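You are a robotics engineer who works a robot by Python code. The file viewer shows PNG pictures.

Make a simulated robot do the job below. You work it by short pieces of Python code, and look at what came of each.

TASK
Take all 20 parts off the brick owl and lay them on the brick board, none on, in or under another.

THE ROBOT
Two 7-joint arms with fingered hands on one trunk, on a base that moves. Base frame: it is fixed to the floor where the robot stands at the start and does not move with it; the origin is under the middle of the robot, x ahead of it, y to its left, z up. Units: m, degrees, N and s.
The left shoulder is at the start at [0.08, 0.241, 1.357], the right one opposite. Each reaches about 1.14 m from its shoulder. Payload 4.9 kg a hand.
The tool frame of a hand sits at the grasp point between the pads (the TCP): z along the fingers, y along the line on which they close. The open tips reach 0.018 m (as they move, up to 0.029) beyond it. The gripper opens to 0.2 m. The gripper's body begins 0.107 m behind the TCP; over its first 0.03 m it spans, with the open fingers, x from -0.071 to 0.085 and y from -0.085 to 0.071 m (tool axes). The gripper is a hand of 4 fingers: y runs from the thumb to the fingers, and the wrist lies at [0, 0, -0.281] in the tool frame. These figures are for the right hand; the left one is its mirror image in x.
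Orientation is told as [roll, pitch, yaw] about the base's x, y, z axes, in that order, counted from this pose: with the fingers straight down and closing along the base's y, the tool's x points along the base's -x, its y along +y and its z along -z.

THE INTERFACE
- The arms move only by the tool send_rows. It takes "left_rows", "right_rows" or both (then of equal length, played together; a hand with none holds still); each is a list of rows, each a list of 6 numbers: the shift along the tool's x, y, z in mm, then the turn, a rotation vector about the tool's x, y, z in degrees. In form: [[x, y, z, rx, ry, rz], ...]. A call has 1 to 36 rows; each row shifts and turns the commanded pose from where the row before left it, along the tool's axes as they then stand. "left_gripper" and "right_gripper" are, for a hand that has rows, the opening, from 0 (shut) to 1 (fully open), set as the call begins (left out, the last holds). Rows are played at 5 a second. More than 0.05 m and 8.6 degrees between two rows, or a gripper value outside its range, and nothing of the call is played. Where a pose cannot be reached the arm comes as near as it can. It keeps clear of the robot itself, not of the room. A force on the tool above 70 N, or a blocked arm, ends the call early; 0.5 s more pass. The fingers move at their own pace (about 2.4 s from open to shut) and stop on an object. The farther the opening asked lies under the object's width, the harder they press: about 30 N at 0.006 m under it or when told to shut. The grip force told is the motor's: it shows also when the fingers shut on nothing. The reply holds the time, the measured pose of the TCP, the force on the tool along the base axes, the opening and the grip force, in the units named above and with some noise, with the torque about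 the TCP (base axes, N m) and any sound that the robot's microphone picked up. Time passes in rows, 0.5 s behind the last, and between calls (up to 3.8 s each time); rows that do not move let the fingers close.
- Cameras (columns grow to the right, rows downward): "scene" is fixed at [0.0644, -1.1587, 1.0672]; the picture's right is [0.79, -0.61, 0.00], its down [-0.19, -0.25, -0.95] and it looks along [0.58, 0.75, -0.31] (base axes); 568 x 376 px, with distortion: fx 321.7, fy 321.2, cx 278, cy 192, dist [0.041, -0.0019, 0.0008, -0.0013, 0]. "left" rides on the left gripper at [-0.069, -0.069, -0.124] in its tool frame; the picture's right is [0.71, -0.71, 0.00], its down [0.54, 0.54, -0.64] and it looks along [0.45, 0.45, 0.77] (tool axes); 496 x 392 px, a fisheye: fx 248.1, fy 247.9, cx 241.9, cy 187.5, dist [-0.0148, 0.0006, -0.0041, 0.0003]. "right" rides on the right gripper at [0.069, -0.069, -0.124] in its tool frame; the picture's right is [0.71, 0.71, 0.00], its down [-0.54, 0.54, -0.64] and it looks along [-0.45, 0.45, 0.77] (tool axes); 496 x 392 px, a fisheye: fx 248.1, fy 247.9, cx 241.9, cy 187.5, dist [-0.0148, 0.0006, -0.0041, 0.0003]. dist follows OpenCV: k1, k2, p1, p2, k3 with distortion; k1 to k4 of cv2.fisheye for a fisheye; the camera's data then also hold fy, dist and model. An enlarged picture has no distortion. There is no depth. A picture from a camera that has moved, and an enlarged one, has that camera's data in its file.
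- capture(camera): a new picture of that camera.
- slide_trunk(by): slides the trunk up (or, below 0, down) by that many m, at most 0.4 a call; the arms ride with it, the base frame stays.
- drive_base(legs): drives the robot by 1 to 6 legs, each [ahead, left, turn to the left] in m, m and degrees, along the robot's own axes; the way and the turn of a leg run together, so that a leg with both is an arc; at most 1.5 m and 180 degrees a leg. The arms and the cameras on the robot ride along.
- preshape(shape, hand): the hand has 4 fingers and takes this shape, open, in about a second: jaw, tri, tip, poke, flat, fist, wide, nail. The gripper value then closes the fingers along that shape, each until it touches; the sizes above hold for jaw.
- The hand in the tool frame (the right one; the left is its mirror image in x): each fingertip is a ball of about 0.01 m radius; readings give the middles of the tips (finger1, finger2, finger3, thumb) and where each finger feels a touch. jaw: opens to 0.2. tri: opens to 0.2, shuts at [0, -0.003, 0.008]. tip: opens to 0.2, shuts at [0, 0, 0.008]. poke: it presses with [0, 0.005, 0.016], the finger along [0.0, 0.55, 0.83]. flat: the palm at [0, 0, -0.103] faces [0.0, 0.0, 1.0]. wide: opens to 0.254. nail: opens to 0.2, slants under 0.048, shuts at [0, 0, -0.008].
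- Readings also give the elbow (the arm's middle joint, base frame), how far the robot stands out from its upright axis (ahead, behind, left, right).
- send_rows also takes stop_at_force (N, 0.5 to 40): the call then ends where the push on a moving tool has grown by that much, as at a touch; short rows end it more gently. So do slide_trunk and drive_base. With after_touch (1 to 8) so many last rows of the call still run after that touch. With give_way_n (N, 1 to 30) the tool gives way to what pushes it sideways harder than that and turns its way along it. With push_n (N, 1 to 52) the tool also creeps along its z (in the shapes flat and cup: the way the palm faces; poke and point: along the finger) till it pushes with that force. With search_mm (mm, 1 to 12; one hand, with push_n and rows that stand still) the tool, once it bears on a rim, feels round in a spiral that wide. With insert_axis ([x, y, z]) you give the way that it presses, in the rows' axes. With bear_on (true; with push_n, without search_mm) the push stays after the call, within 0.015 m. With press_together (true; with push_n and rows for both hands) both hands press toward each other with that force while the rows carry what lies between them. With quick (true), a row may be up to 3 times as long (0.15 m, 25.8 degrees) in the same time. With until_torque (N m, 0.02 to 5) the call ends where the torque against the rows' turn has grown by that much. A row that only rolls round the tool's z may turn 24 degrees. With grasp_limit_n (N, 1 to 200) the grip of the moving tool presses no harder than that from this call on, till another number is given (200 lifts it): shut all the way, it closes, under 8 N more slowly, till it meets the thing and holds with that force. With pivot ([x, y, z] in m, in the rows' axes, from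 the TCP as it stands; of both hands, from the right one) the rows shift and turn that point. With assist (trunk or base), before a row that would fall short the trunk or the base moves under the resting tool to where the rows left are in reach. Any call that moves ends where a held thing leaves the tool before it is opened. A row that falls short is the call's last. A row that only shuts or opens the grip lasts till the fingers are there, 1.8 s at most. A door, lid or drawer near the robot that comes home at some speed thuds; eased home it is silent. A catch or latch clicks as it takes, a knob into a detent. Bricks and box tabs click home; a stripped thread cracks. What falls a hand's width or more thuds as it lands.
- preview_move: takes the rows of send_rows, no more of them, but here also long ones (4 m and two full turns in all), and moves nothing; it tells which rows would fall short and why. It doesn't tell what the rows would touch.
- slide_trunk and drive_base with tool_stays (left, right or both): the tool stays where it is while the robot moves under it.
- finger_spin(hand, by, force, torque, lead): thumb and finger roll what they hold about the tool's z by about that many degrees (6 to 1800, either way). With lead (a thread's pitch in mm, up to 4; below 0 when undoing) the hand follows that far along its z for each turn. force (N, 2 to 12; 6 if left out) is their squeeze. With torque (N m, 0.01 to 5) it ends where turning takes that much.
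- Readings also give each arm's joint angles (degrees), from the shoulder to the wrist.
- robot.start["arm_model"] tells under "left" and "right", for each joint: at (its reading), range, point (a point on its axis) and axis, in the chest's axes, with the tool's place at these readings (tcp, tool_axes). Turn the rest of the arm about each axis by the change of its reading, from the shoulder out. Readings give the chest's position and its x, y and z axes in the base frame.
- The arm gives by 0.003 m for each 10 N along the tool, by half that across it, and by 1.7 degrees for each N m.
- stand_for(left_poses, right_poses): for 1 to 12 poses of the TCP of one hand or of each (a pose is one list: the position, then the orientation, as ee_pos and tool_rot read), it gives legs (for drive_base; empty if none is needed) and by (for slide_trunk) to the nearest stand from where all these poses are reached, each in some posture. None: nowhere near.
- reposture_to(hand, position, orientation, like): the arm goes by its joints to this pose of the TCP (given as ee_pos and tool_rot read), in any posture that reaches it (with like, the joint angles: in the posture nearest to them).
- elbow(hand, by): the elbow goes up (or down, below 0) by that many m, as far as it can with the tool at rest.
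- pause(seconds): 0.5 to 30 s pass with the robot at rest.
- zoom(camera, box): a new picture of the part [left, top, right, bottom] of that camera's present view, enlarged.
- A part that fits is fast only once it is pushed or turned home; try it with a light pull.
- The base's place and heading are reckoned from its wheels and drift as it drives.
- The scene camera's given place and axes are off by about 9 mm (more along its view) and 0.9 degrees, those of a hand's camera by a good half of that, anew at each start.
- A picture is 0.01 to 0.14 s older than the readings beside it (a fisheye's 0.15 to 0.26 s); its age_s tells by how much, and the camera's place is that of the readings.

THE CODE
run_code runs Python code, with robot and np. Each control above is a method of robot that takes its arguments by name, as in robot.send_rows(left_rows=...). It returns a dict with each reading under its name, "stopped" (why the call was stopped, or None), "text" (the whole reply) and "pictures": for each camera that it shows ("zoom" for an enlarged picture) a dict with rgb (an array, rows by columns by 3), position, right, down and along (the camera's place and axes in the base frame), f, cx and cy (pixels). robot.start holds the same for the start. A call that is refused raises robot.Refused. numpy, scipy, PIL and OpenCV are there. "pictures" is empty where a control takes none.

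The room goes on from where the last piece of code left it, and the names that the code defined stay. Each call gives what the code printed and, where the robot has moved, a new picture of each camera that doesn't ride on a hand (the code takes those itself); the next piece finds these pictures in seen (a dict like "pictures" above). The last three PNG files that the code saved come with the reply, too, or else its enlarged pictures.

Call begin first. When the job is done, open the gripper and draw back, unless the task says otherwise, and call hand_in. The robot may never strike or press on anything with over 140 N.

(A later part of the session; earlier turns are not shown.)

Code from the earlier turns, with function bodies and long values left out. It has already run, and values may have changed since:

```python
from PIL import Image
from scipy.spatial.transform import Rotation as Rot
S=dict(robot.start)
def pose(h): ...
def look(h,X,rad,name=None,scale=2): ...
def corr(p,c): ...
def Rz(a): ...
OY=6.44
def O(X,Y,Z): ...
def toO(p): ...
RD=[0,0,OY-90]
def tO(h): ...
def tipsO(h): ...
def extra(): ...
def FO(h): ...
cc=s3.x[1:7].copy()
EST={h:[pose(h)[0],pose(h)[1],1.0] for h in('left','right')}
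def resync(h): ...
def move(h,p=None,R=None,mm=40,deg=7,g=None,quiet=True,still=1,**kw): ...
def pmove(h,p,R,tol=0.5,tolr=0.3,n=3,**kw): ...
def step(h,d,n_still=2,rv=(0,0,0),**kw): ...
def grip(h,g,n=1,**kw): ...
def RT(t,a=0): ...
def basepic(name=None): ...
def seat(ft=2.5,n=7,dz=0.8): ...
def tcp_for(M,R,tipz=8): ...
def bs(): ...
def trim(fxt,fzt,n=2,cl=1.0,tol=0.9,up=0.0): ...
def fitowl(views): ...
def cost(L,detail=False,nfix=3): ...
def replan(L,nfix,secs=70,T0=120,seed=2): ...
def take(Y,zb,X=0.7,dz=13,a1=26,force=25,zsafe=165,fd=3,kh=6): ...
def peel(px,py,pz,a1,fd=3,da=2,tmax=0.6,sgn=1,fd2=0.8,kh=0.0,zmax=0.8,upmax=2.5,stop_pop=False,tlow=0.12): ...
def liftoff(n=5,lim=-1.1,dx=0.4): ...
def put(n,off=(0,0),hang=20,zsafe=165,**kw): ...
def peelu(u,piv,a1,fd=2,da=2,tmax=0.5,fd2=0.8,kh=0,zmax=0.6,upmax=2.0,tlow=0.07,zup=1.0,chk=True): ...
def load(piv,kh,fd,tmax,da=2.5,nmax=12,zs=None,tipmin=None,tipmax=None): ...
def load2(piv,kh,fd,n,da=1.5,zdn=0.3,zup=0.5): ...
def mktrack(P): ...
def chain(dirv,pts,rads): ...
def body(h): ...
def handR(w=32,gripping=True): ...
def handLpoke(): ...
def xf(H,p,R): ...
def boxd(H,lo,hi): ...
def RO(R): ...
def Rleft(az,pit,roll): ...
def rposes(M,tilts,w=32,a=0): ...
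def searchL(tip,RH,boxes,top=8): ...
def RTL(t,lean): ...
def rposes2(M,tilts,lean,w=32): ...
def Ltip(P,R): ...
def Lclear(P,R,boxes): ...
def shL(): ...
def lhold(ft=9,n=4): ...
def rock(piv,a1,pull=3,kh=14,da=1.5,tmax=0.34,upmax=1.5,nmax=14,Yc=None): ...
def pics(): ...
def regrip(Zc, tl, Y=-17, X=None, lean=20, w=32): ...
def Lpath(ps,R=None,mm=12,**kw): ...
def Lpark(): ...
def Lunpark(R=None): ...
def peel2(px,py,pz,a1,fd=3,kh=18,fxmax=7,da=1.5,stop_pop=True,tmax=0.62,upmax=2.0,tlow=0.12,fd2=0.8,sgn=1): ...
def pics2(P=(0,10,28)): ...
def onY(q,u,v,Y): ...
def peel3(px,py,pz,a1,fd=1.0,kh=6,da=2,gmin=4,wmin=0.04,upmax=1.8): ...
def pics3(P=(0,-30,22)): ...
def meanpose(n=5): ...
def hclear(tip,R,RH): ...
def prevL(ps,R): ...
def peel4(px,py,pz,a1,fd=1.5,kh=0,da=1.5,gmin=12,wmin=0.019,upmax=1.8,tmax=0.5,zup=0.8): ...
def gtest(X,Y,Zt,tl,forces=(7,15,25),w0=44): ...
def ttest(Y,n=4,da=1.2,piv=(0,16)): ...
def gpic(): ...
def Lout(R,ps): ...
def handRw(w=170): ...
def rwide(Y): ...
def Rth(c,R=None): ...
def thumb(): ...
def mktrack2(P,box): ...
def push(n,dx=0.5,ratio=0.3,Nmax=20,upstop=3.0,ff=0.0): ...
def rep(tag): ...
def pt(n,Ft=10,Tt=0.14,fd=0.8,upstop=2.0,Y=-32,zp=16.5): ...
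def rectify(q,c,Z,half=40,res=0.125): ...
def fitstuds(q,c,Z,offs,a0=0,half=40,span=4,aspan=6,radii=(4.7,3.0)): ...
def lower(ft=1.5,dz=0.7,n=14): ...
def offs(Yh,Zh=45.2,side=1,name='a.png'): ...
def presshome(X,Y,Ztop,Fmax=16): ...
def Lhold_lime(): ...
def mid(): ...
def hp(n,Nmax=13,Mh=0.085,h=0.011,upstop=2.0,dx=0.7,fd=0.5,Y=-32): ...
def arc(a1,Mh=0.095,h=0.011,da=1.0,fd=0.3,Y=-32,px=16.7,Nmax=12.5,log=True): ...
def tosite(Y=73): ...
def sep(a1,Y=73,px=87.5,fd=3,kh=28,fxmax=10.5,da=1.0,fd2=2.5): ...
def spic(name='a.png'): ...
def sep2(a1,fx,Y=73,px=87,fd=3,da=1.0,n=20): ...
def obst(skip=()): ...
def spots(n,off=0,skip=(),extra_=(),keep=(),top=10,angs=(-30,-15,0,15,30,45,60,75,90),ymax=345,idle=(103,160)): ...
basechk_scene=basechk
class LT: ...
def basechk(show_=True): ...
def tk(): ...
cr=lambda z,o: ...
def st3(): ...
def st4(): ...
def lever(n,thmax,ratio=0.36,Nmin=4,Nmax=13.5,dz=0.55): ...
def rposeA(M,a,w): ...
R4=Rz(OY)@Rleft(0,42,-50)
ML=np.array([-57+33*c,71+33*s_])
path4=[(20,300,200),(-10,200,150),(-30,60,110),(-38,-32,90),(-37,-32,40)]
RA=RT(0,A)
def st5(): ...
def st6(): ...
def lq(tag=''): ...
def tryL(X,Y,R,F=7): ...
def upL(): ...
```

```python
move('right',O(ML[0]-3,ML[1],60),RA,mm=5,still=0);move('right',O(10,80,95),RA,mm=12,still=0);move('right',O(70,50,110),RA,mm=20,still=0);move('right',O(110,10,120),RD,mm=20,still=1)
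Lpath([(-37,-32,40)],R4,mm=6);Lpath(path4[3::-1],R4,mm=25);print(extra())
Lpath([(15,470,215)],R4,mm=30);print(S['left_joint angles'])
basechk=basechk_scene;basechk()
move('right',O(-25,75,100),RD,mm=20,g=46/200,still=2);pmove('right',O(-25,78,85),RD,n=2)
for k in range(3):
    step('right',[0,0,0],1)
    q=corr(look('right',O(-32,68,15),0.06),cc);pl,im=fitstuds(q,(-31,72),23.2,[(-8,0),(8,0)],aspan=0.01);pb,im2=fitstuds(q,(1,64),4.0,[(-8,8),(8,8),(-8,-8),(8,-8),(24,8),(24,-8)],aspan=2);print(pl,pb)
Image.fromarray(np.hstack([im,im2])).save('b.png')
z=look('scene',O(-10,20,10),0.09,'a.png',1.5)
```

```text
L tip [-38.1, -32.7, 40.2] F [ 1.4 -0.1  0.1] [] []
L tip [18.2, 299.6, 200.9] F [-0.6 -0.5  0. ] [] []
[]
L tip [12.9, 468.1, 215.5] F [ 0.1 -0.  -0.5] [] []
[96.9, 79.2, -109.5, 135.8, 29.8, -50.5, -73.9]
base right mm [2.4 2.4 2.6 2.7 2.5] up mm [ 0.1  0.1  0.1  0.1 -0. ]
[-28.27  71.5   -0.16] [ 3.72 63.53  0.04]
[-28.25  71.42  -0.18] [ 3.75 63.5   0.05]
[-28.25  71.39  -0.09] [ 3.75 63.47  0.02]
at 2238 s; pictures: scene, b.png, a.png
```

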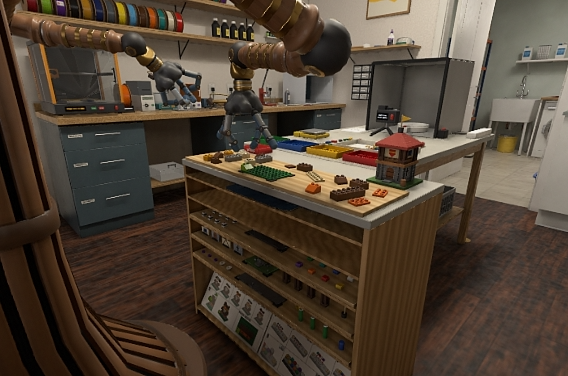

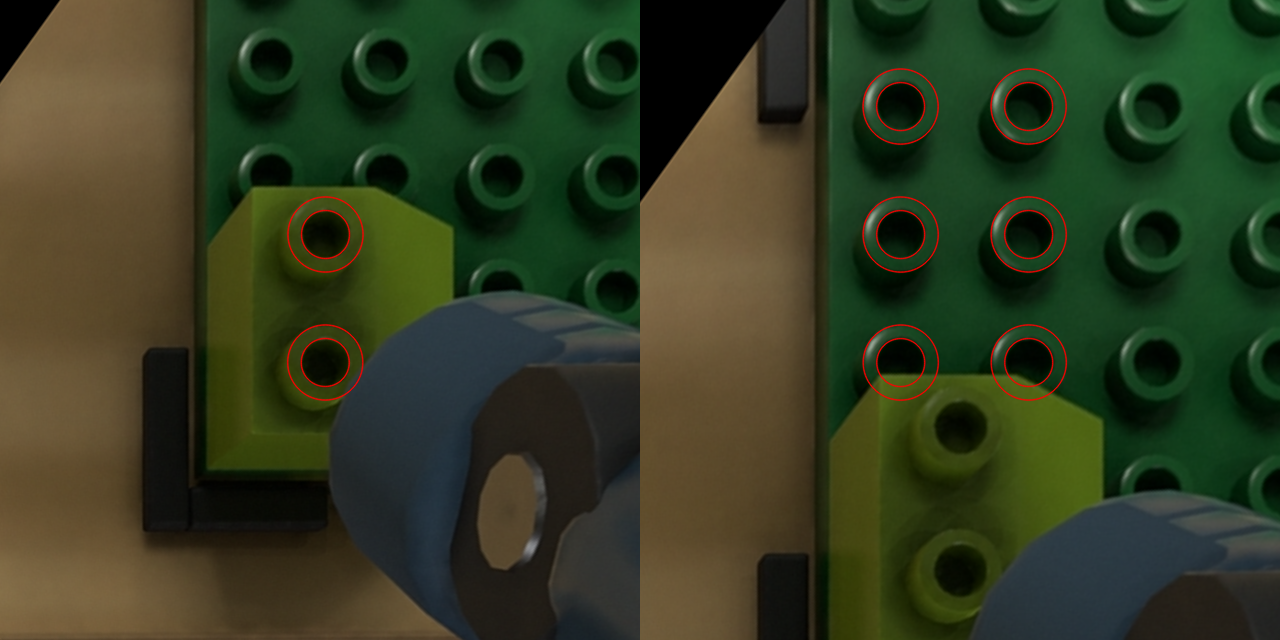

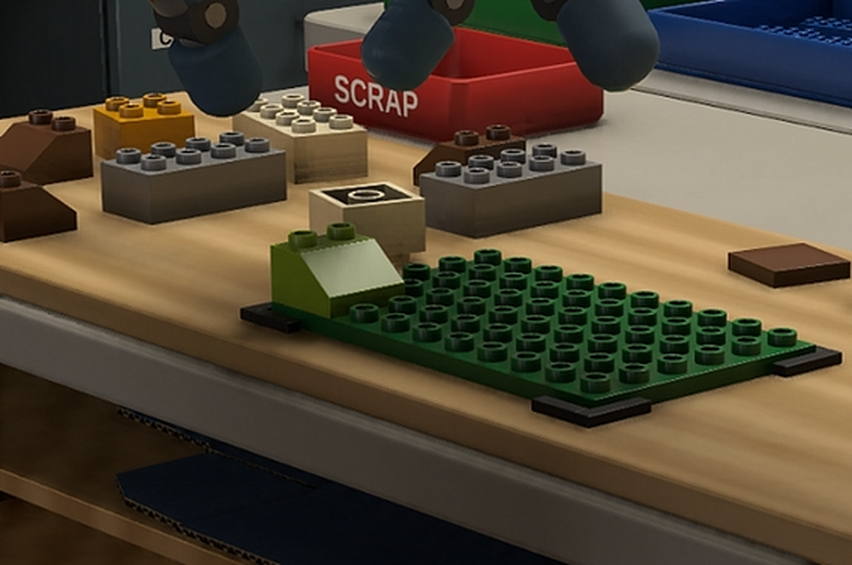

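```python
grip('right',37/200,3)
pmove('right',O(-28.3,71,48),RD,n=3,mm=6,tol=0.4)
r=move('right',O(-28.3,71,27),RD,mm=2,stop_at_force=2,still=2);st6()
pmove('right',O(-28.3,71,26.5),RD,n=2,mm=2,tol=0.3)
for i in range(10):
    step('right',[0,0,-0.5],3);f=st6();print('   TCP',toO(pose('right')[0]).round(1))
    if f[2]>0.6: break
step('right',[0,0,0.6],3);st6();print(toO(pose('right')[0]).round(1))
```

```text
F [-0.1 -0.3 -0.5] T [-0.   -0.01 -0.01] thumb [-56.2, 71.5, 19.1] touch [] L [0.  0.1 0.4]
F [-0.1  0.2  0.5] T [-0.01  0.01  0.  ] thumb [-55.5, 69.7, 16.9] touch [] L [0.3 0.2 0. ]
   TCP [-27.7  70.1  25.2]
F [ 0.1  0.2 -0.6] T [-0.02  0.02 -0.01] thumb [-55.5, 69.7, 16.9] touch [] L [ 0.3  0.1 -0. ]
   TCP [-27.7  70.1  25.2]
F [-0.1  0.3 -0.2] T [ 0.    0.02 -0.01] thumb [-55.6, 69.7, 15.6] touch [] L [-0.   0.4 -0.3]
   TCP [-27.8  70.1  23.9]
F [0.1 0.2 0. ] T [-0.01  0.02  0.02] thumb [-55.6, 69.7, 15.6] touch [] L [0.4 0.  0.5]
   TCP [-27.8  70.1  23.9]
F [-0.1  0.2  0.3] T [-0.01  0.   -0.01] thumb [-55.5, 69.9, 17.3] touch [] L [-0.2  0.2  0.1]
   TCP [-27.7  70.3  25.6]
F [ 0.3 -0.1  0. ] T [-0.02  0.01  0.  ] thumb [-55.5, 69.9, 17.4] touch [] L [0.1 0.1 0.2]
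   TCP [-27.7  70.3  25.7]
F [ 0.9 -0.1  2.2] T [ 0.01 -0.23 -0.01] thumb [-55.7, 70.4, 14.3] touch [] L [-0.1 -0.1 -0.1]
   TCP [-28.   70.7  22.6]
F [0.2 0.  1.1] T [ 0.01 -0.   -0.02] thumb [-56.2, 70.9, 14.7] touch [] L [-0.   0.3  0.4]
[-28.4  71.3  23. ]
at 2252 s; pictures: scene
```

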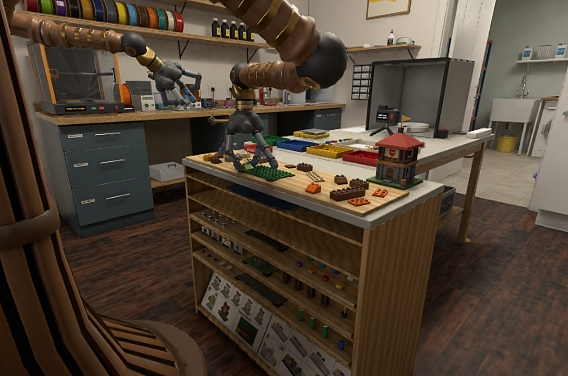

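```python
step('right',[0,0,0.7],3);st6();print(toO(pose('right')[0]).round(1))
if abs(FO('right')[0][2])<0.6:
    grip('right',0,1,grasp_limit_n=10);step('right',[0,0,0],3);rep('shut')
    step('right',[0,0,0],0);st6();print(tipsO('right'))
zr=look('right',O(-30,68,15),0.05,'c.png',1.4)
z=look('scene',O(-28,65,15),0.05,'a.png',1.5)
```

```text
F [0.8 0.1 1. ] T [-0.   -0.03  0.02] thumb [-56.1, 70.9, 14.7] touch [] L [0.2 0.4 0.5]
[-28.3  71.3  23. ]
at 2253 s; pictures: scene, c.png, a.png
```

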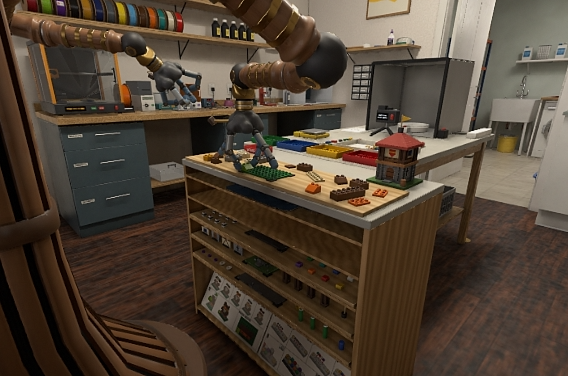

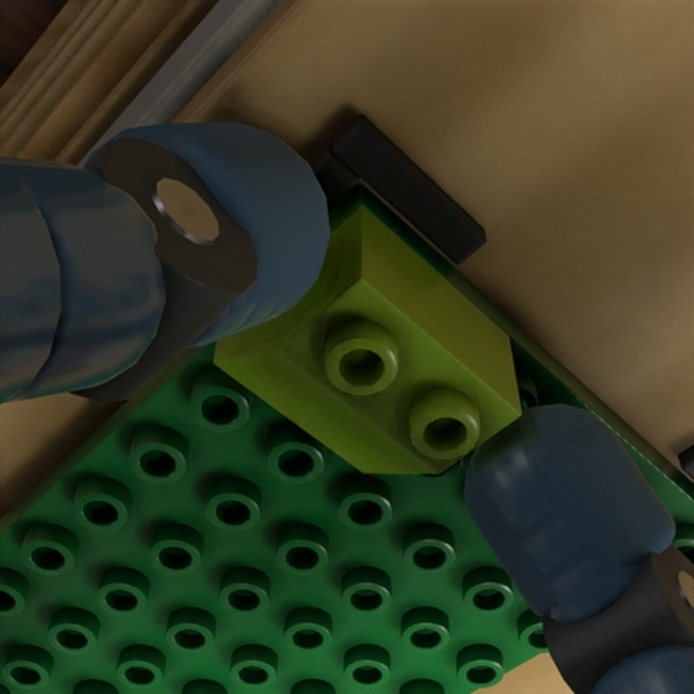

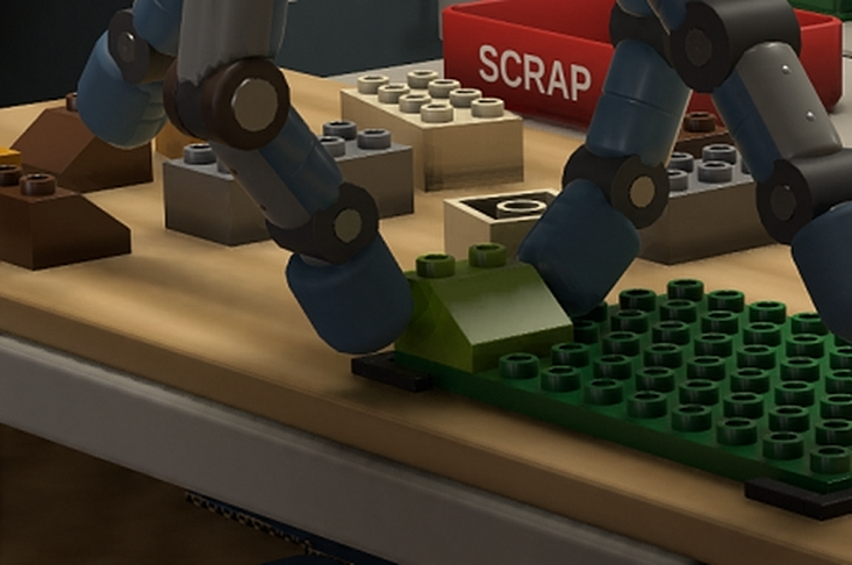

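```python
for i in range(4):
    step('right',[0,0,0.45],3);f=st6()
    if abs(f[2])<0.5: break
print(toO(pose('right')[0]).round(1))
grip('right',0,1,grasp_limit_n=10);step('right',[0,0,0],3);rep('shut')
step('right',[0,0,0],0);st6();print(tipsO('right'))
zr=look('right',O(-30,68,15),0.05,'c.png',1.4)
z=look('scene',O(-28,65,15),0.05,'a.png',1.5)
```

```text
F [0.1 0.2 0.1] T [ 0.01  0.02 -0.01] thumb [-56.1, 69.8, 16.2] touch [] L [ 0.2 -0.1  0.3]
[-28.3  70.1  24.5]
shut Z 24.4 w 0.0276 gf 10.2 centres 46.4 [0.0003, 0.0235, 0.0079] [-0.0011, -0.0229, 0.0083] [[0.0002, 0.0149, 0.008], [0.0, -0.0165, 0.0078]] [-1.8 -0.   0.2] []
F [-1.4  0.1  0.4] T [ 0.    0.   -0.01] thumb [-51.6, 69.0, 16.1] touch [(1, [-13.7, 69.7, 16.4]), (3, [-44.8, 70.0, 15.5])] L [ 0.4  0.1 -0.2]
[[-28.0, 186.3, 18.6], [-5.2, 70.2, 16.5], [-28.4, -47.0, 18.5], [-51.6, 69.0, 16.1]]
at 2257 s; pictures: scene, c.png, a.png
```

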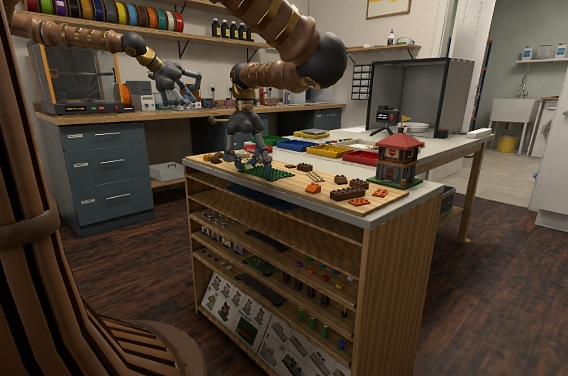

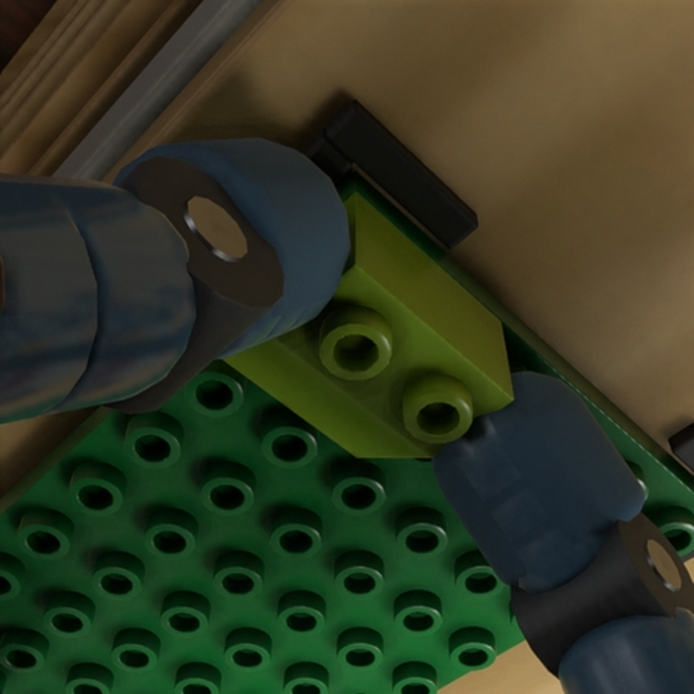

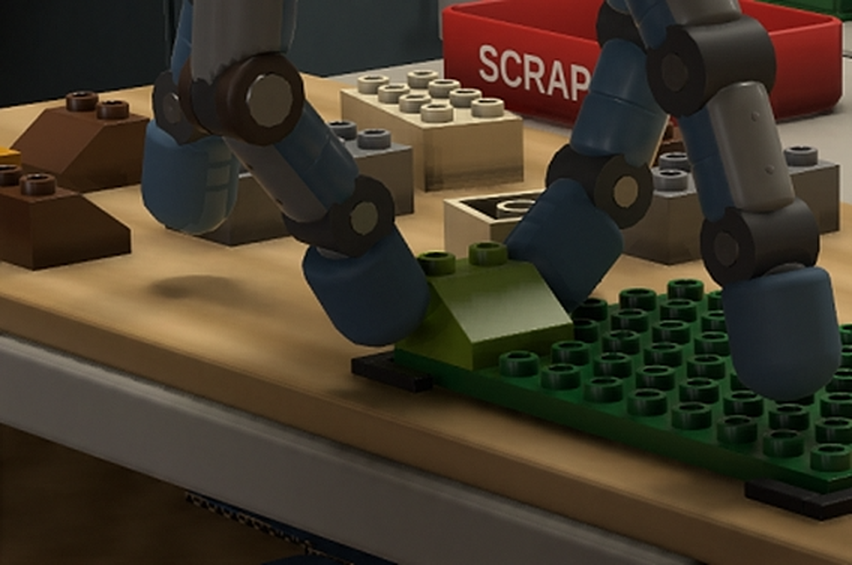

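```python
grip('right',0,1,grasp_limit_n=16);step('right',[-0.5,0,0],3);rep('16N')
def side(n,Nmax=15,dy=0.6,fd0=0.5,k=0.09,stop_on_pop=True,dzb=0):
    for i in range(n):
        f,t=FO('right');N=f[1];fd=fd0+k*max(N,0)
        r=step('right',[float(np.clip(0.15*f[0],-.3,.3)),-dy if N<Nmax else 0,dzb+float(np.clip(0.2*(f[2]-fd),-0.4,0.6))],2)
        f,t=FO('right');o,_=basechk(False);tp=tipsO('right');to=tO('right') or [0]*4
        print('F',f,'T',t,'w',S['right_grip_width'],'c %.1f'%(tp[1][0]-tp[3][0]),'mid',mid().round(1),'touch',to[1],to[3],'up',o[:,1].round(1),*extra())
        if r['stopped'] or S['right_grip_width']<0.024 or abs(f[2])>5 or (stop_on_pop and extra()): break
if S['right_grip_width']>0.025: side(16)
z=look('scene',O(-28,40,15),0.07,'a.png',1.5)
```

```text
16N Z 24.4 w 0.0276 gf 16.4 centres 45.1 [0.0003, 0.0222, 0.0081] [-0.0011, -0.0229, 0.0083] [[-0.0003, 0.0142, 0.0081], [-0.0001, -0.0161, 0.0083]] [-2.   0.2  0.2] []
F [-0.5  2.   0. ] T [-0.   -0.03 -0.01] w 0.0276 c 45.1 mid [-29.8  70.2  17.5] touch [-13.7, 70.5, 17.5] [-45.7, 70.5, 17.4] up [0.7 0.5 0.4 0.3 0.1]
F [0.1 3.2 0.1] T [ 0.05 -0.01 -0.04] w 0.0276 c 45.1 mid [-30.   70.   17.6] touch [-13.8, 70.1, 17.1] [-45.8, 70.2, 18.3] up [0.7 0.5 0.4 0.3 0.1]
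F [-0.   4.5  0.4] T [ 0.04  0.02 -0.06] w 0.0276 c 45.2 mid [-29.6  70.4  17.6] touch [-13.8, 71.2, 17.3] [-45.0, 69.9, 17.7] up [0.6 0.4 0.4 0.3 0.1]
F [-0.   5.3  0.7] T [ 0.02 -0.02 -0.05] w 0.0276 c 45.2 mid [-29.5  69.5  18.2] touch [-13.5, 71.2, 18.3] [-45.1, 69.6, 18.1] up [0.7 0.5 0.4 0.3 0.1]
F [0.2 3.  0.3] T [ 0.01 -0.   -0.06] w 0.0264 c 38.4 mid [-30.7  66.2  18.9] touch [-14.6, 66.9, 19.6] [-46.6, 66.4, 17.9] up [0.6 0.4 0.3 0.3 0.1]
F [0.2 2.7 0.1] T [-0.   -0.01  0.01] w 0.0264 c 38.4 mid [-30.8  66.2  18.8] touch [-14.3, 66.1, 18.5] [-46.2, 66.2, 18.4] up [0.4 0.4 0.3 0.3 0.1]
F [ 0.2  3.3 -0.3] T [ 0.    0.02 -0.04] w 0.0264 c 38.6 mid [-30.9  66.6  19. ] touch [-15.1, 66.9, 20.4] [-46.7, 67.0, 18.6] up [0.4 0.4 0.3 0.3 0.3]
F [-0.5  4.4  0.2] T [ 0.02  0.05 -0.05] w 0.0264 c 38.6 mid [-30.7  66.3  19.2] touch [-14.9, 67.3, 20.1] [-46.8, 66.3, 19.2] up [0.6 0.4 0.3 0.3 0.1]
F [0.  3.8 0.1] T [ 0.    0.02 -0.02] w 0.0249 c 40.3 mid [-29.4  65.7  17.4] touch [-13.9, 66.4, 18.1] [-45.2, 65.7, 17.1] up [-0.   0.1  0.1  0.3  0.3]
F [0.3 2.8 0.8] T [ 0.02 -0.03  0.  ] w 0.0248 c 40.3 mid [-29.6  65.8  17.5] touch [-14.5, 66.6, 19.1] [-45.9, 64.8, 16.3] up [-0.   0.1  0.1  0.3  0.3]
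F [-0.1  3.   0.2] T [ 0.03  0.04 -0.03] w 0.0249 c 40.3 mid [-29.8  65.8  17.5] touch [-14.5, 66.3, 18.1] [-45.3, 64.4, 17.3] up [-0.1 -0.   0.1  0.3  0.3]
F [0.4 3.5 0.1] T [-0.    0.05 -0.02] w 0.0249 c 40.3 mid [-29.6  65.6  17.5] touch [-14.6, 65.7, 17.7] [-45.9, 65.4, 16.3] up [-0.1 -0.   0.1  0.1  0.1]
F [0.3 5.7 1. ] T [ 0.07  0.   -0.09] w 0.0249 c 40.3 mid [-30.   65.4  17.7] touch [-14.6, 65.1, 18.4] [-46.0, 64.6, 17.6] up [-0.   0.1  0.1  0.1  0.3]
F [-1.4  6.2  1.6] T [ 0.06  0.05 -0.06] w 0.0249 c 40.3 mid [-29.6  65.4  17.3] touch [-14.6, 65.2, 18.4] [-45.7, 65.4, 17.1] up [-0.1 -0.   0.1  0.1  0.1]
F [-0.1  3.7  0.4] T [-0.01  0.   -0.03] w 0.0249 c 40.3 mid [-29.2  63.   16.9] touch [-13.6, 63.7, 17.7] [-45.4, 62.5, 16.2] up [-0.1 -0.  -0.   0.1  0.1]
F [0.4 5.2 0.3] T [ 0.04 -0.02 -0.06] w 0.0249 c 40.3 mid [-29.4  62.7  17. ] touch [-13.5, 63.1, 17.8] [-45.5, 62.3, 16.9] up [-0.  -0.  -0.   0.1  0.1]
at 2270 s; pictures: scene, a.png
```

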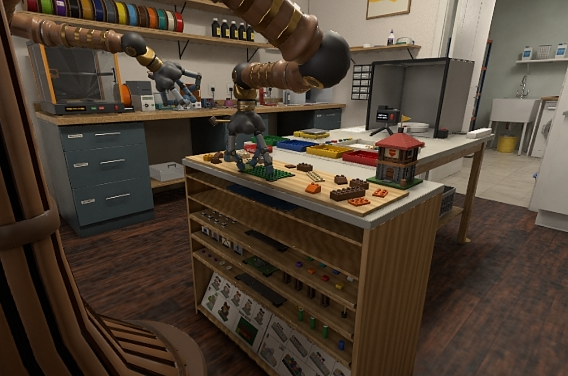

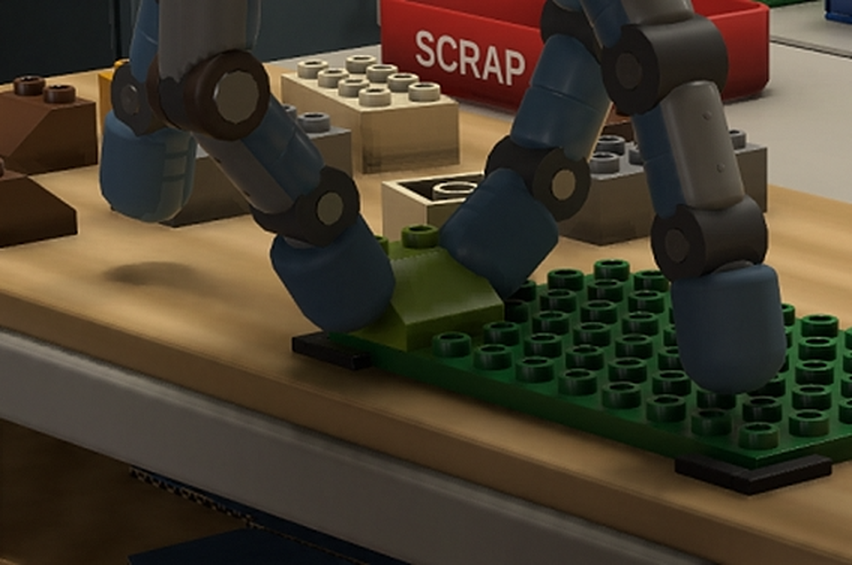

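```python
step('right',[0,1.5,0],2);st6()
grip('right',44/200,3);move('right',O(-28,66,50),RD,mm=5,still=0);move('right',O(-20,64,85),RD,mm=12,still=1)
RS=Rot.from_rotvec(np.radians(Rz(OY)@np.array([-5.,0,0]))).as_matrix()@RT(0,90)
def tcpF(P,R,w): return O(*P)-R@np.array([0,w/2+10,8])/1000
move('right',tcpF((-28.5,93,70),RS,42),RS,mm=20,g=42/200,still=2);pmove('right',tcpF((-28.5,93,50),RS,42),RS,n=3,mm=6,tol=0.4);print(tipsO('right'),extra(),S['right_joint angles'])
basechk()
q=corr(look('right',O(-30,66,15),0.06,'c.png',1.4),cc);pl,im=fitstuds(q,(-29,71),23.2,[(-8,0),(8,0)],aspan=0.01);print(pl)
z=look('scene',O(-28,60,25),0.08,'a.png',1.5)
```

```text
F [0.2 2.6 0.4] T [0. 0. 0.] thumb [-49.5, 62.3, 16.4] touch [(1, [-14.1, 63.7, 18.1]), (3, [-45.7, 62.0, 17.5])] L [-0.2  0.2 -0.1]
[[-174.2, 62.6, 72.7], [-28.0, 91.8, 50.3], [117.8, 63.1, 72.7], [-27.8, 29.8, 55.8]] [] [20.8, 73.6, -103.8, 103.1, 70.1, -85.7, -2.6]
base right mm [1.8 2.1 2.5 2.4 2. ] up mm [-0.1 -0.  -0.   0.1  0.1]
[-30.23  69.11   0.39]
at 2280 s; pictures: scene, c.png, a.png
```

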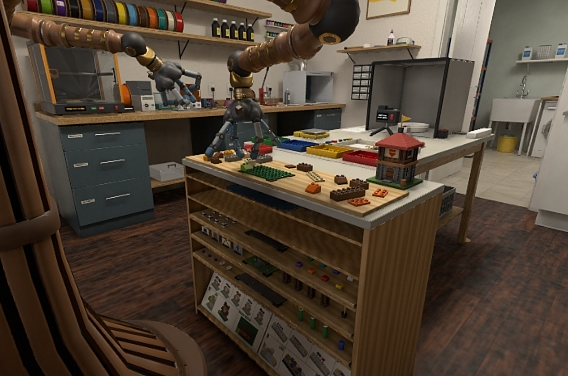

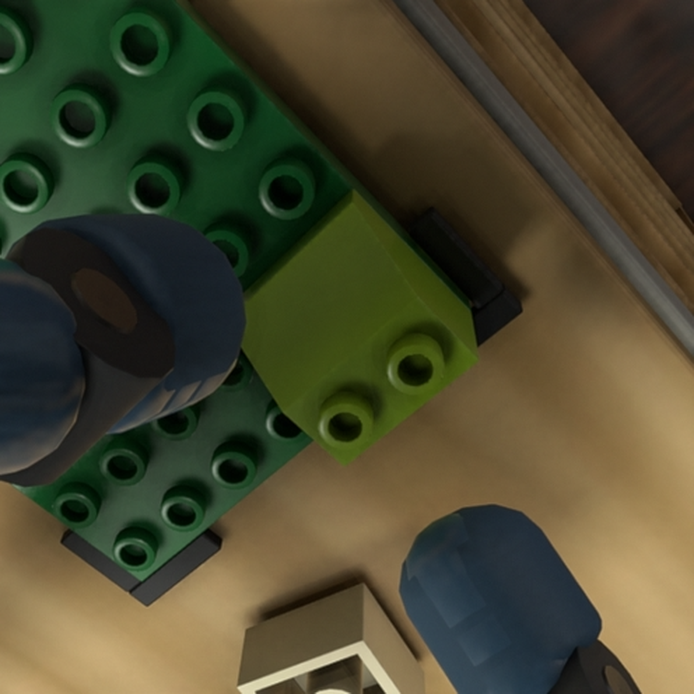

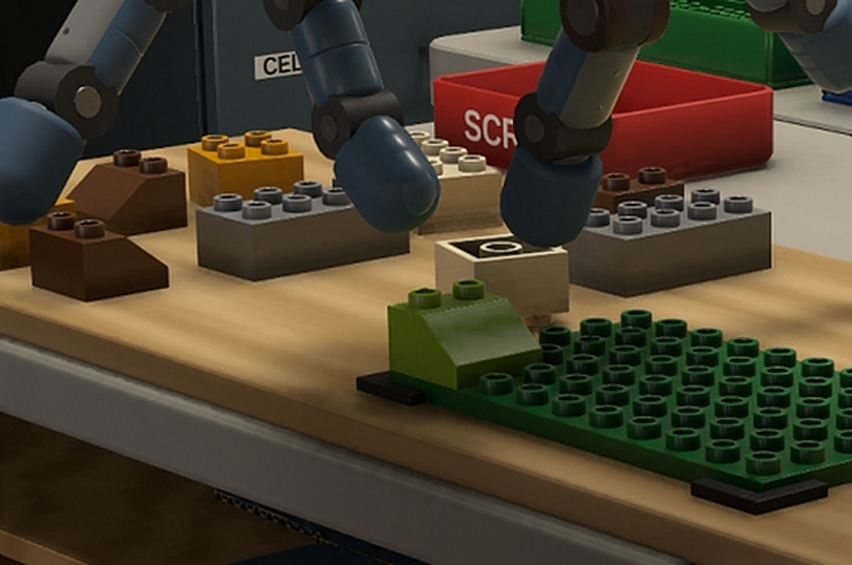

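```python
r=move('right',tcpF((-29.5,92,15.0),RS,42),RS,mm=2,stop_at_force=2,still=2);print(tipsO('right'));st6()
def push(n,Nmax=17,dy=0.9,fd0=0.1,k=0.1,stop_on_pop=True,dzb=0):
    Np=0
    for i in range(n):
        f,t=FO('right');N=f[1];fd=fd0+k*max(N,0) if N>1 else 0
        if N>Nmax: break
        r=step('right',[float(np.clip(0.1*f[0],-.3,.3)),-dy,dzb+(float(np.clip(0.25*(f[2]-fd),-0.4,0.5)) if N>1 else 0)],2)
        f,t=FO('right');o,_=basechk(False);tp=tipsO('right');to=tO('right') or [0]*4
        print('F',f,'T',t,'finger',tp[1],'touch',to[1],to[3],'up',o[:,1].round(1),'r',o[:,0].mean().round(1),*extra())
        if r['stopped'] or abs(f[2])>6 or (stop_on_pop and extra()) or o[:,1].max()>2.5 or f[1]<Np-3: break
        Np=f[1]
push(16,Nmax=12)
z=look('scene',O(-28,40,15),0.07,'a.png',1.5)
```

```text
[[-175.7, 62.2, 38.7], [-29.4, 91.4, 16.3], [116.3, 62.7, 38.7], [-29.3, 29.5, 21.8]]
F [-0.  -0.5  0.5] T [-0.02  0.03 -0.02] thumb [-29.3, 29.5, 21.8] touch [] L [0.4 0.2 0.4]
F [ 0.1 -0.1  0.3] T [ 0.02  0.01 -0.02] finger [-29.6, 89.2, 15.4] touch 0 0 up [-0.1 -0.   0.1  0.1  0.1] r 2.2
F [ 0.5 -0.4  0.2] T [-0.02 -0.01 -0.01] finger [-29.8, 89.3, 16.3] touch 0 0 up [-0.1 -0.   0.1  0.1  0.1] r 2.2
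F [-0.3 -0.3  0.2] T [-0.02 -0.06  0.02] finger [-29.4, 89.4, 15.7] touch 0 0 up [-0.1 -0.   0.1  0.1  0.1] r 2.2
F [-0.1  0.3  0.2] T [ 0.03 -0.   -0.03] finger [-29.3, 87.1, 15.3] touch 0 0 up [-0.1 -0.   0.1  0.1  0.1] r 2.2
F [-0.2  0.6  0.1] T [-0.   -0.02 -0.03] finger [-30.8, 88.5, 15.5] touch [-30.7, 80.1, 13.9] None up [-0.1 -0.   0.1  0.1  0.1] r 2.2
F [-0.3  1.2 -0.3] T [0.02 0.03 0.01] finger [-29.9, 87.6, 15.3] touch [-30.3, 79.2, 15.2] None up [-0.1 -0.   0.1  0.1  0.1] r 2.3
F [-0.2  2.   0. ] T [0.   0.02 0.  ] finger [-30.2, 87.5, 15.3] touch [-30.9, 79.2, 15.0] None up [0.4 0.3 0.1 0.1 0.1] r 2.3
F [0.2 3.7 0.4] T [ 0.07 -0.01  0.  ] finger [-28.3, 86.7, 15.2] touch [-29.2, 78.8, 15.0] None up [ 0.4  0.3  0.1  0.1 -0. ] r 2.5
F [0.7 4.9 0.7] T [ 0.05 -0.02 -0.01] finger [-29.3, 87.0, 15.2] touch [-29.3, 79.4, 15.2] None up [-0.  -0.  -0.   0.1 -0. ] r 2.4
F [0.6 6.5 0.6] T [ 0.08  0.   -0.04] finger [-29.4, 85.9, 15.9] touch [-29.4, 79.1, 15.6] None up [-0.   0.1 -0.   0.1  0.1] r 2.4
F [0.1 5.2 0.7] T [ 0.08  0.   -0.01] finger [-32.7, 83.4, 16.1] touch [-32.8, 78.5, 15.9] None up [-0.   0.1 -0.   0.1 -0. ] r 2.6
F [-0.4  3.5  1.8] T [0.1  0.02 0.01] finger [-31.3, 82.9, 15.3] touch [-31.1, 77.7, 15.9] None up [-0.   0.1 -0.   0.1 -0. ] r 2.6
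F [-0.9  4.9  1.4] T [0.1  0.03 0.05] finger [-31.3, 82.7, 14.2] touch [-31.5, 78.3, 14.5] None up [-0.  -0.  -0.   0.1 -0. ] r 2.6
F [-0.1  6.1  0.8] T [0.09 0.04 0.04] finger [-31.2, 82.1, 14.4] touch [-31.1, 77.6, 14.6] None up [-0. -0. -0. -0. -0.] r 2.6
F [0.1 6.6 1. ] T [0.08 0.01 0.01] finger [-30.5, 82.1, 14.6] touch [-30.6, 76.7, 15.1] None up [-0. -0. -0. -0. -0.] r 2.6
F [0.7 6.1 0.7] T [ 0.14 -0.04 -0.03] finger [-30.1, 81.9, 15.5] touch [-30.4, 77.2, 14.7] None up [-0. -0. -0. -0. -0.] r 2.6
at 2298 s; pictures: scene, a.png
```

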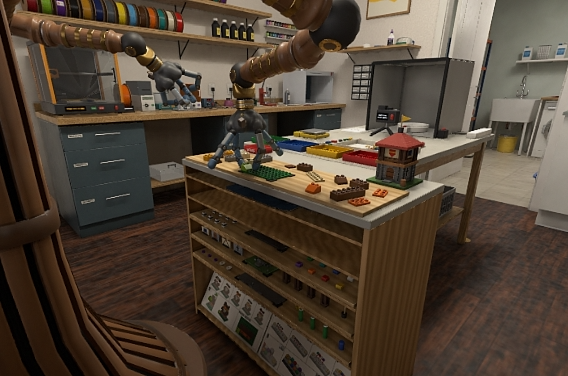

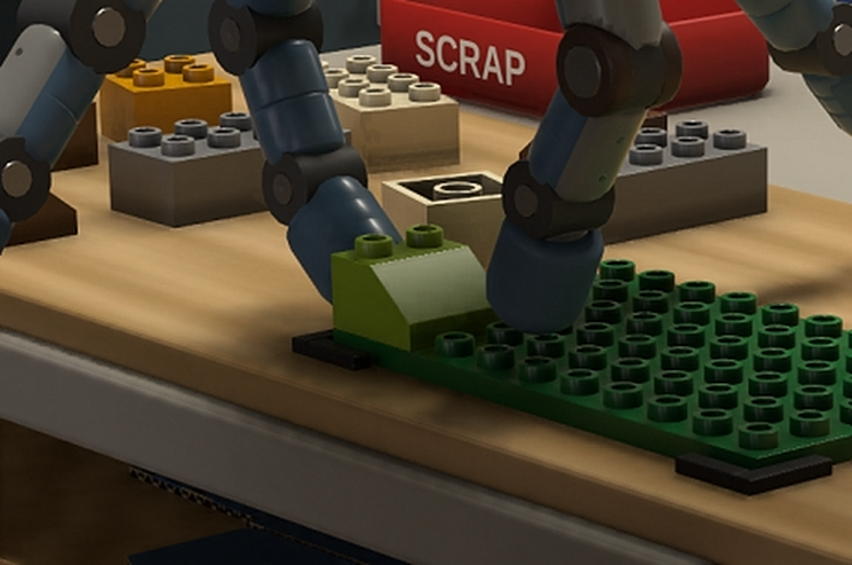

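```python
push(14,Nmax=17)
z=look('scene',O(-28,40,15),0.07,'a.png',1.5)
```

```text
F [-0.2  6.7  1.2] T [0.32 0.01 0.04] finger [-30.5, 82.9, 14.2] touch 0 0 up [-0. -0. -0. -0. -0.] r 2.6
F [-0.3  5.9  1.6] T [-0.05  0.03  0.  ] finger [-29.4, 82.3, 14.4] touch [-29.6, 78.7, 16.2] None up [-0. -0. -0. -0. -0.] r 2.7
F [-0.3  5.4  2.3] T [-0.07  0.01  0.01] finger [-29.4, 82.4, 14.5] touch [-29.1, 78.8, 14.1] None up [-0. -0. -0. -0. -0.] r 2.7
F [0.2 5.5 2.1] T [-0.06  0.03  0.03] finger [-30.9, 83.0, 15.5] touch [-30.7, 78.0, 14.7] None up [-0. -0. -0. -0. -0.] r 2.7
F [-0.5  6.7  1. ] T [-0.03  0.03 -0.01] finger [-31.5, 84.0, 13.8] touch [-31.5, 79.8, 15.0] None up [-0. -0. -0. -0. -0.] r 2.7
F [-0.   6.6  1.4] T [-0.01  0.03  0.  ] finger [-30.5, 82.5, 14.3] touch [-30.4, 77.9, 14.8] None up [-0. -0. -0. -0. -0.] r 2.7
F [0.1 6.8 0.2] T [ 0.34 -0.01 -0.02] finger [-29.7, 82.3, 14.4] touch 0 0 up [-0. -0. -0. -0. -0.] r 2.7
F [-0.1  7.1  0.7] T [ 0.3  -0.03 -0.01] finger [-30.0, 82.3, 14.9] touch 0 0 up [-0. -0. -0. -0. -0.] r 2.7
F [-0.1  8.1  0.3] T [ 0.02 -0.01 -0.03] finger [-30.4, 80.9, 14.2] touch [-30.4, 77.0, 13.7] None up [-0. -0. -0. -0. -0.] r 2.7
F [0.2 8.1 0.6] T [0.03 0.01 0.01] finger [-29.6, 82.1, 12.2] touch [-30.3, 77.4, 11.4] None up [-0. -0. -0. -0. -0.] r 2.7
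F [0.1 8.8 0.1] T [ 0.06 -0.02  0.  ] finger [-29.2, 81.7, 11.8] touch [-29.9, 77.4, 11.3] None up [-0. -0. -0. -0. -0.] r 2.7
F [0.1 9.3 0.6] T [ 0.1  -0.01 -0.02] finger [-31.4, 81.9, 11.7] touch [-30.6, 78.1, 12.2] None up [-0. -0. -0. -0. -0.] r 2.7
F [-0.2  9.6  0.9] T [ 0.11  0.01 -0.02] finger [-31.6, 80.9, 11.7] touch [-30.8, 77.6, 12.2] None up [-0. -0. -0. -0. -0.] r 2.7
F [-0.3 10.1  1.5] T [0.13 0.03 0.  ] finger [-30.0, 81.5, 12.5] touch [-30.4, 78.3, 13.1] None up [-0. -0. -0. -0. -0.] r 2.7
at 2314 s; pictures: scene, a.png
```

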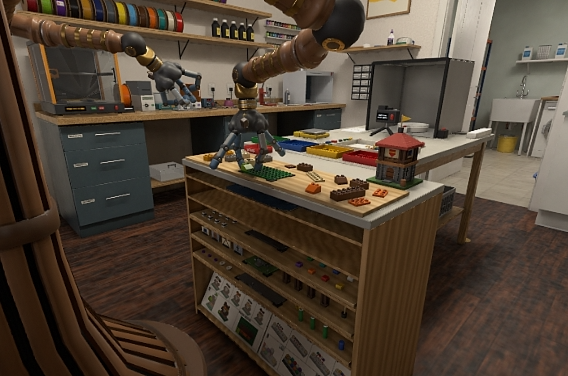

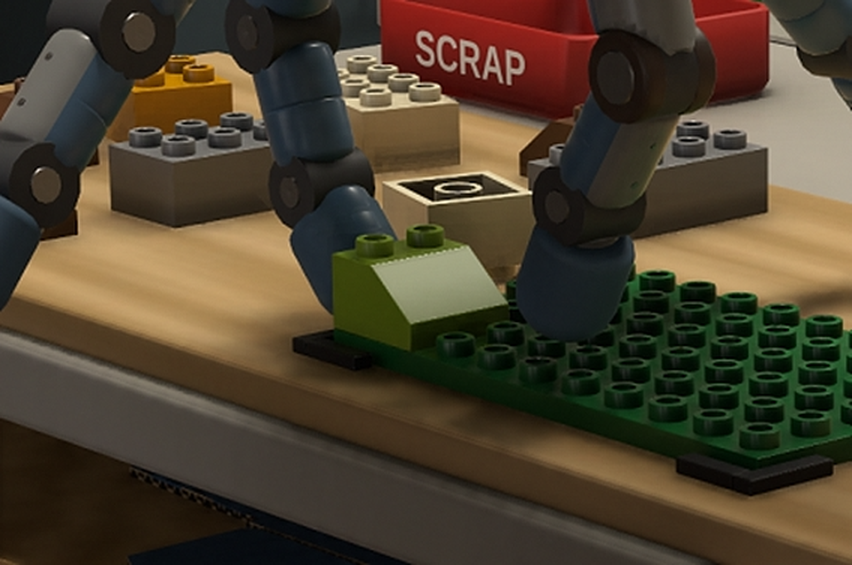

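```python
for i in range(14):
    step('right',[0,2.0,0.1],1);f=FO('right')[0]
    if f[1]<0.5 and i>8: break
st6();print(tipsO('right'));step('right',[0,3,0],2);resync('right')
move('right',EST['right'][0]+np.array([0,0,0.055]),None,mm=8,still=0)
RS2=Rot.from_rotvec(np.radians(Rz(OY)@np.array([-3.,0,0]))).as_matrix()@RT(0,0)
move('right',tcpF((-29.5,95,70),RS2,38),RS2,mm=15,g=38/200,still=2);pmove('right',tcpF((-29.5,95,45),RS2,38),RS2,n=3,mm=6,tol=0.4);print(tipsO('right'),extra())
r=move('right',tcpF((-29.5,95,15.0),RS2,38),RS2,mm=2,stop_at_force=2,still=2);print(tipsO('right'));st6()
basechk()
z=look('scene',O(-35,70,15),0.08,'a.png',1.5)
zr=look('right',O(-30,70,15),0.06,'c.png',1.4)
```

```text
F [ 0.5  0.  -0.5] T [ 0.01 -0.    0.02] thumb [-29.7, 23.9, 24.6] touch [] L [0.5 0.6 0.3]
[[-176.2, 56.4, 41.9], [-30.5, 86.3, 18.0], [115.8, 57.4, 40.8], [-29.7, 23.9, 24.6]]
[[-60.4, 240.2, 58.0], [-30.1, 94.9, 44.6], [-58.2, -49.8, 75.2], [-86.9, 94.4, 45.3]] []
[[-59.1, 240.9, 27.8], [-28.8, 95.6, 14.4], [-56.9, -49.2, 45.0], [-85.6, 95.1, 15.1]]
F [ 0.2  0.5 -0.1] T [ 0.03 -0.    0.  ] thumb [-85.6, 95.1, 15.1] touch [] L [0.2 0.  0.2]
base right mm [2.6 2.7 2.9 2.9 2.7] up mm [-0. -0. -0. -0. -0.]
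at 2333 s; pictures: scene, a.png, c.png
```

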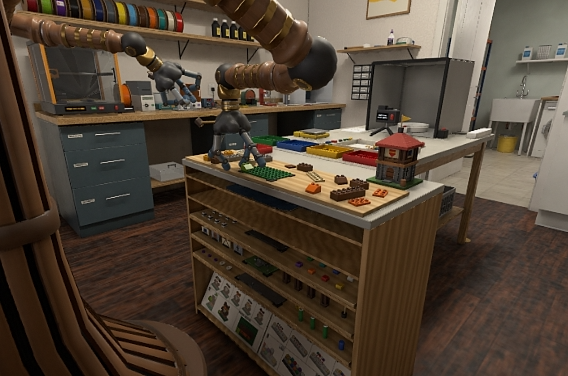

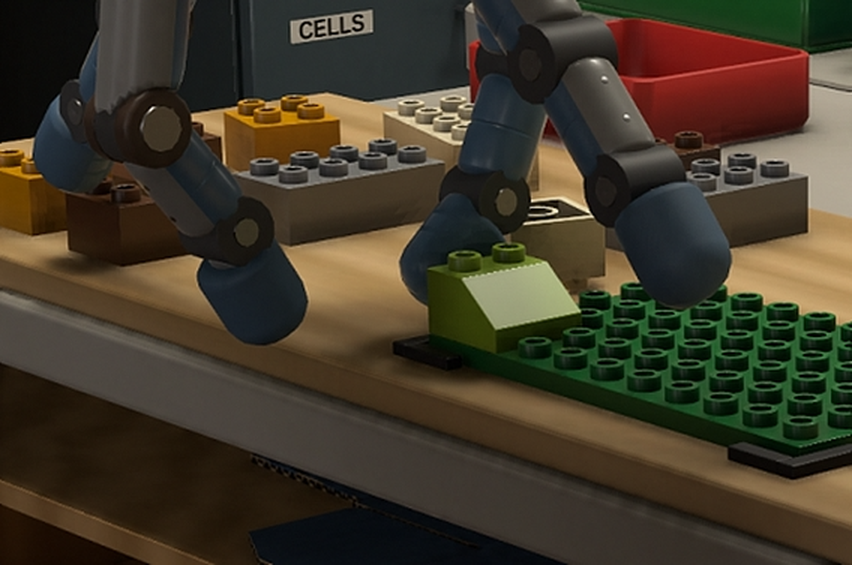

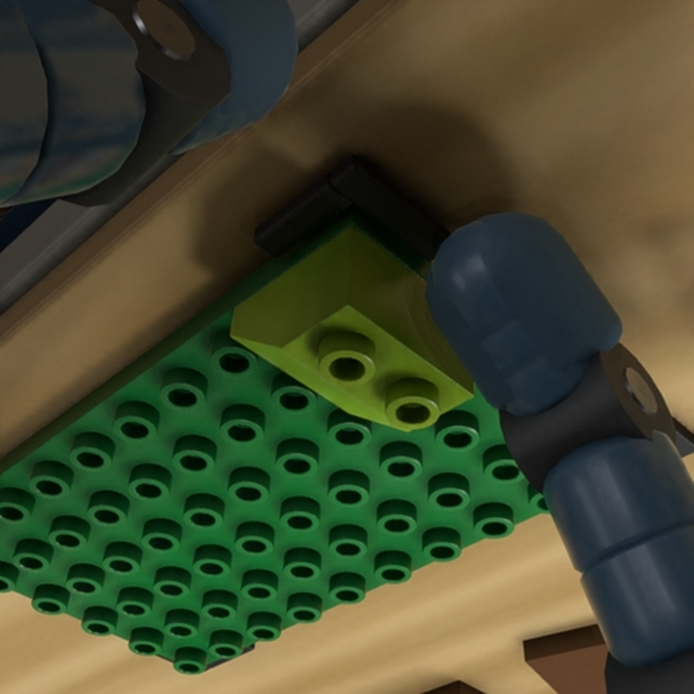

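```python
move('right',tcpF((-30,91.5,15.0),RS2,38),RS2,mm=1.5,stop_at_force=1.5,still=2);st6()
push(20,Nmax=17,dy=0.7)
z=look('scene',O(-28,40,15),0.07,'a.png',1.5)
```

```text
F [ 0. -0. -0.] T [0.02 0.02 0.03] thumb [-87.0, 90.6, 14.1] touch [] L [-0.3  0.4 -0.4]
F [-0.1 -0.1  0.2] T [0.   0.04 0.04] finger [-30.8, 90.4, 14.0] touch 0 0 up [-0. -0. -0. -0. -0.] r 2.8
F [-0.6 -0.1 -0. ] T [ 0.01 -0.   -0.02] finger [-30.8, 90.5, 13.9] touch 0 0 up [-0. -0. -0. -0. -0.] r 2.8
F [-0.4 -0.2  0.4] T [-0.03  0.01 -0.03] finger [-30.5, 89.5, 13.8] touch 0 0 up [-0. -0. -0. -0. -0.] r 2.8
F [0.  0.4 0.4] T [ 0.01 -0.    0.01] finger [-30.4, 89.5, 13.8] touch 0 0 up [-0. -0. -0. -0. -0.] r 2.8
F [ 0.   0.1 -0.3] T [-0.01  0.04  0.01] finger [-28.5, 88.3, 14.0] touch 0 0 up [-0. -0. -0. -0. -0.] r 2.8
F [-0.   0.1 -0.4] T [-0.04  0.01 -0.02] finger [-29.6, 87.0, 14.3] touch 0 0 up [-0. -0. -0. -0. -0.] r 2.8
F [ 0.3 -0.2  0.2] T [-0.01  0.01 -0.05] finger [-29.7, 87.0, 14.3] touch 0 0 up [-0. -0. -0. -0. -0.] r 2.8
F [0.2 0.1 0.5] T [0.   0.02 0.02] finger [-30.9, 86.4, 13.6] touch 0 0 up [-0. -0. -0. -0. -0.] r 2.8
F [0.  0.9 0.6] T [ 0.01 -0.    0.06] finger [-29.8, 86.0, 15.4] touch 0 0 up [-0. -0. -0. -0. -0.] r 2.8
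F [0.4 0.8 0.1] T [-0.03 -0.01  0.05] finger [-29.7, 86.0, 15.3] touch 0 0 up [-0. -0. -0. -0. -0.] r 2.8
F [0.7 1.3 0.7] T [-0.   -0.04  0.08] finger [-31.4, 86.0, 15.3] touch 0 0 up [-0. -0. -0. -0. -0.] r 2.8
F [0.5 1.7 1.4] T [-0.02  0.01  0.07] finger [-30.2, 86.2, 16.6] touch 0 0 up [-0. -0. -0. -0. -0.] r 2.8
F [0.5 1.3 2. ] T [-0.03  0.    0.09] finger [-30.2, 86.2, 16.6] touch 0 0 up [-0. -0. -0. -0. -0.] r 2.8
F [0.4 2.1 1.9] T [-0.08  0.05  0.08] finger [-30.4, 85.7, 17.1] touch 0 0 up [-0. -0. -0. -0. -0.] r 2.8
F [1.  2.1 1.8] T [-0.06  0.04  0.09] finger [-30.2, 85.6, 17.5] touch 0 0 up [-0. -0. -0. -0. -0.] r 2.8
F [0.8 3.  1.6] T [-0.07  0.07  0.11] finger [-30.0, 84.8, 17.5] touch 0 0 up [-0. -0. -0. -0. -0.] r 2.8
F [1.1 2.9 1.8] T [-0.08  0.02  0.12] finger [-29.9, 84.7, 17.5] touch 0 0 up [-0. -0. -0. -0. -0.] r 2.8
F [0.9 3.2 2. ] T [0.   0.01 0.08] finger [-30.2, 85.0, 17.3] touch [-32.5, 77.4, 8.1] None up [-0. -0. -0. -0. -0.] r 2.8
F [0.3 3.9 1.4] T [-0.03  0.03  0.11] finger [-30.1, 84.7, 18.0] touch [-32.4, 78.0, 8.3] None up [-0. -0. -0. -0. -0.] r 2.8
F [0.6 4.1 1.5] T [-0.01  0.01  0.14] finger [-30.1, 84.6, 18.0] touch [-31.9, 77.8, 8.9] None up [-0. -0. -0. -0. -0.] r 2.8
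at 2348 s; pictures: scene, a.png
```

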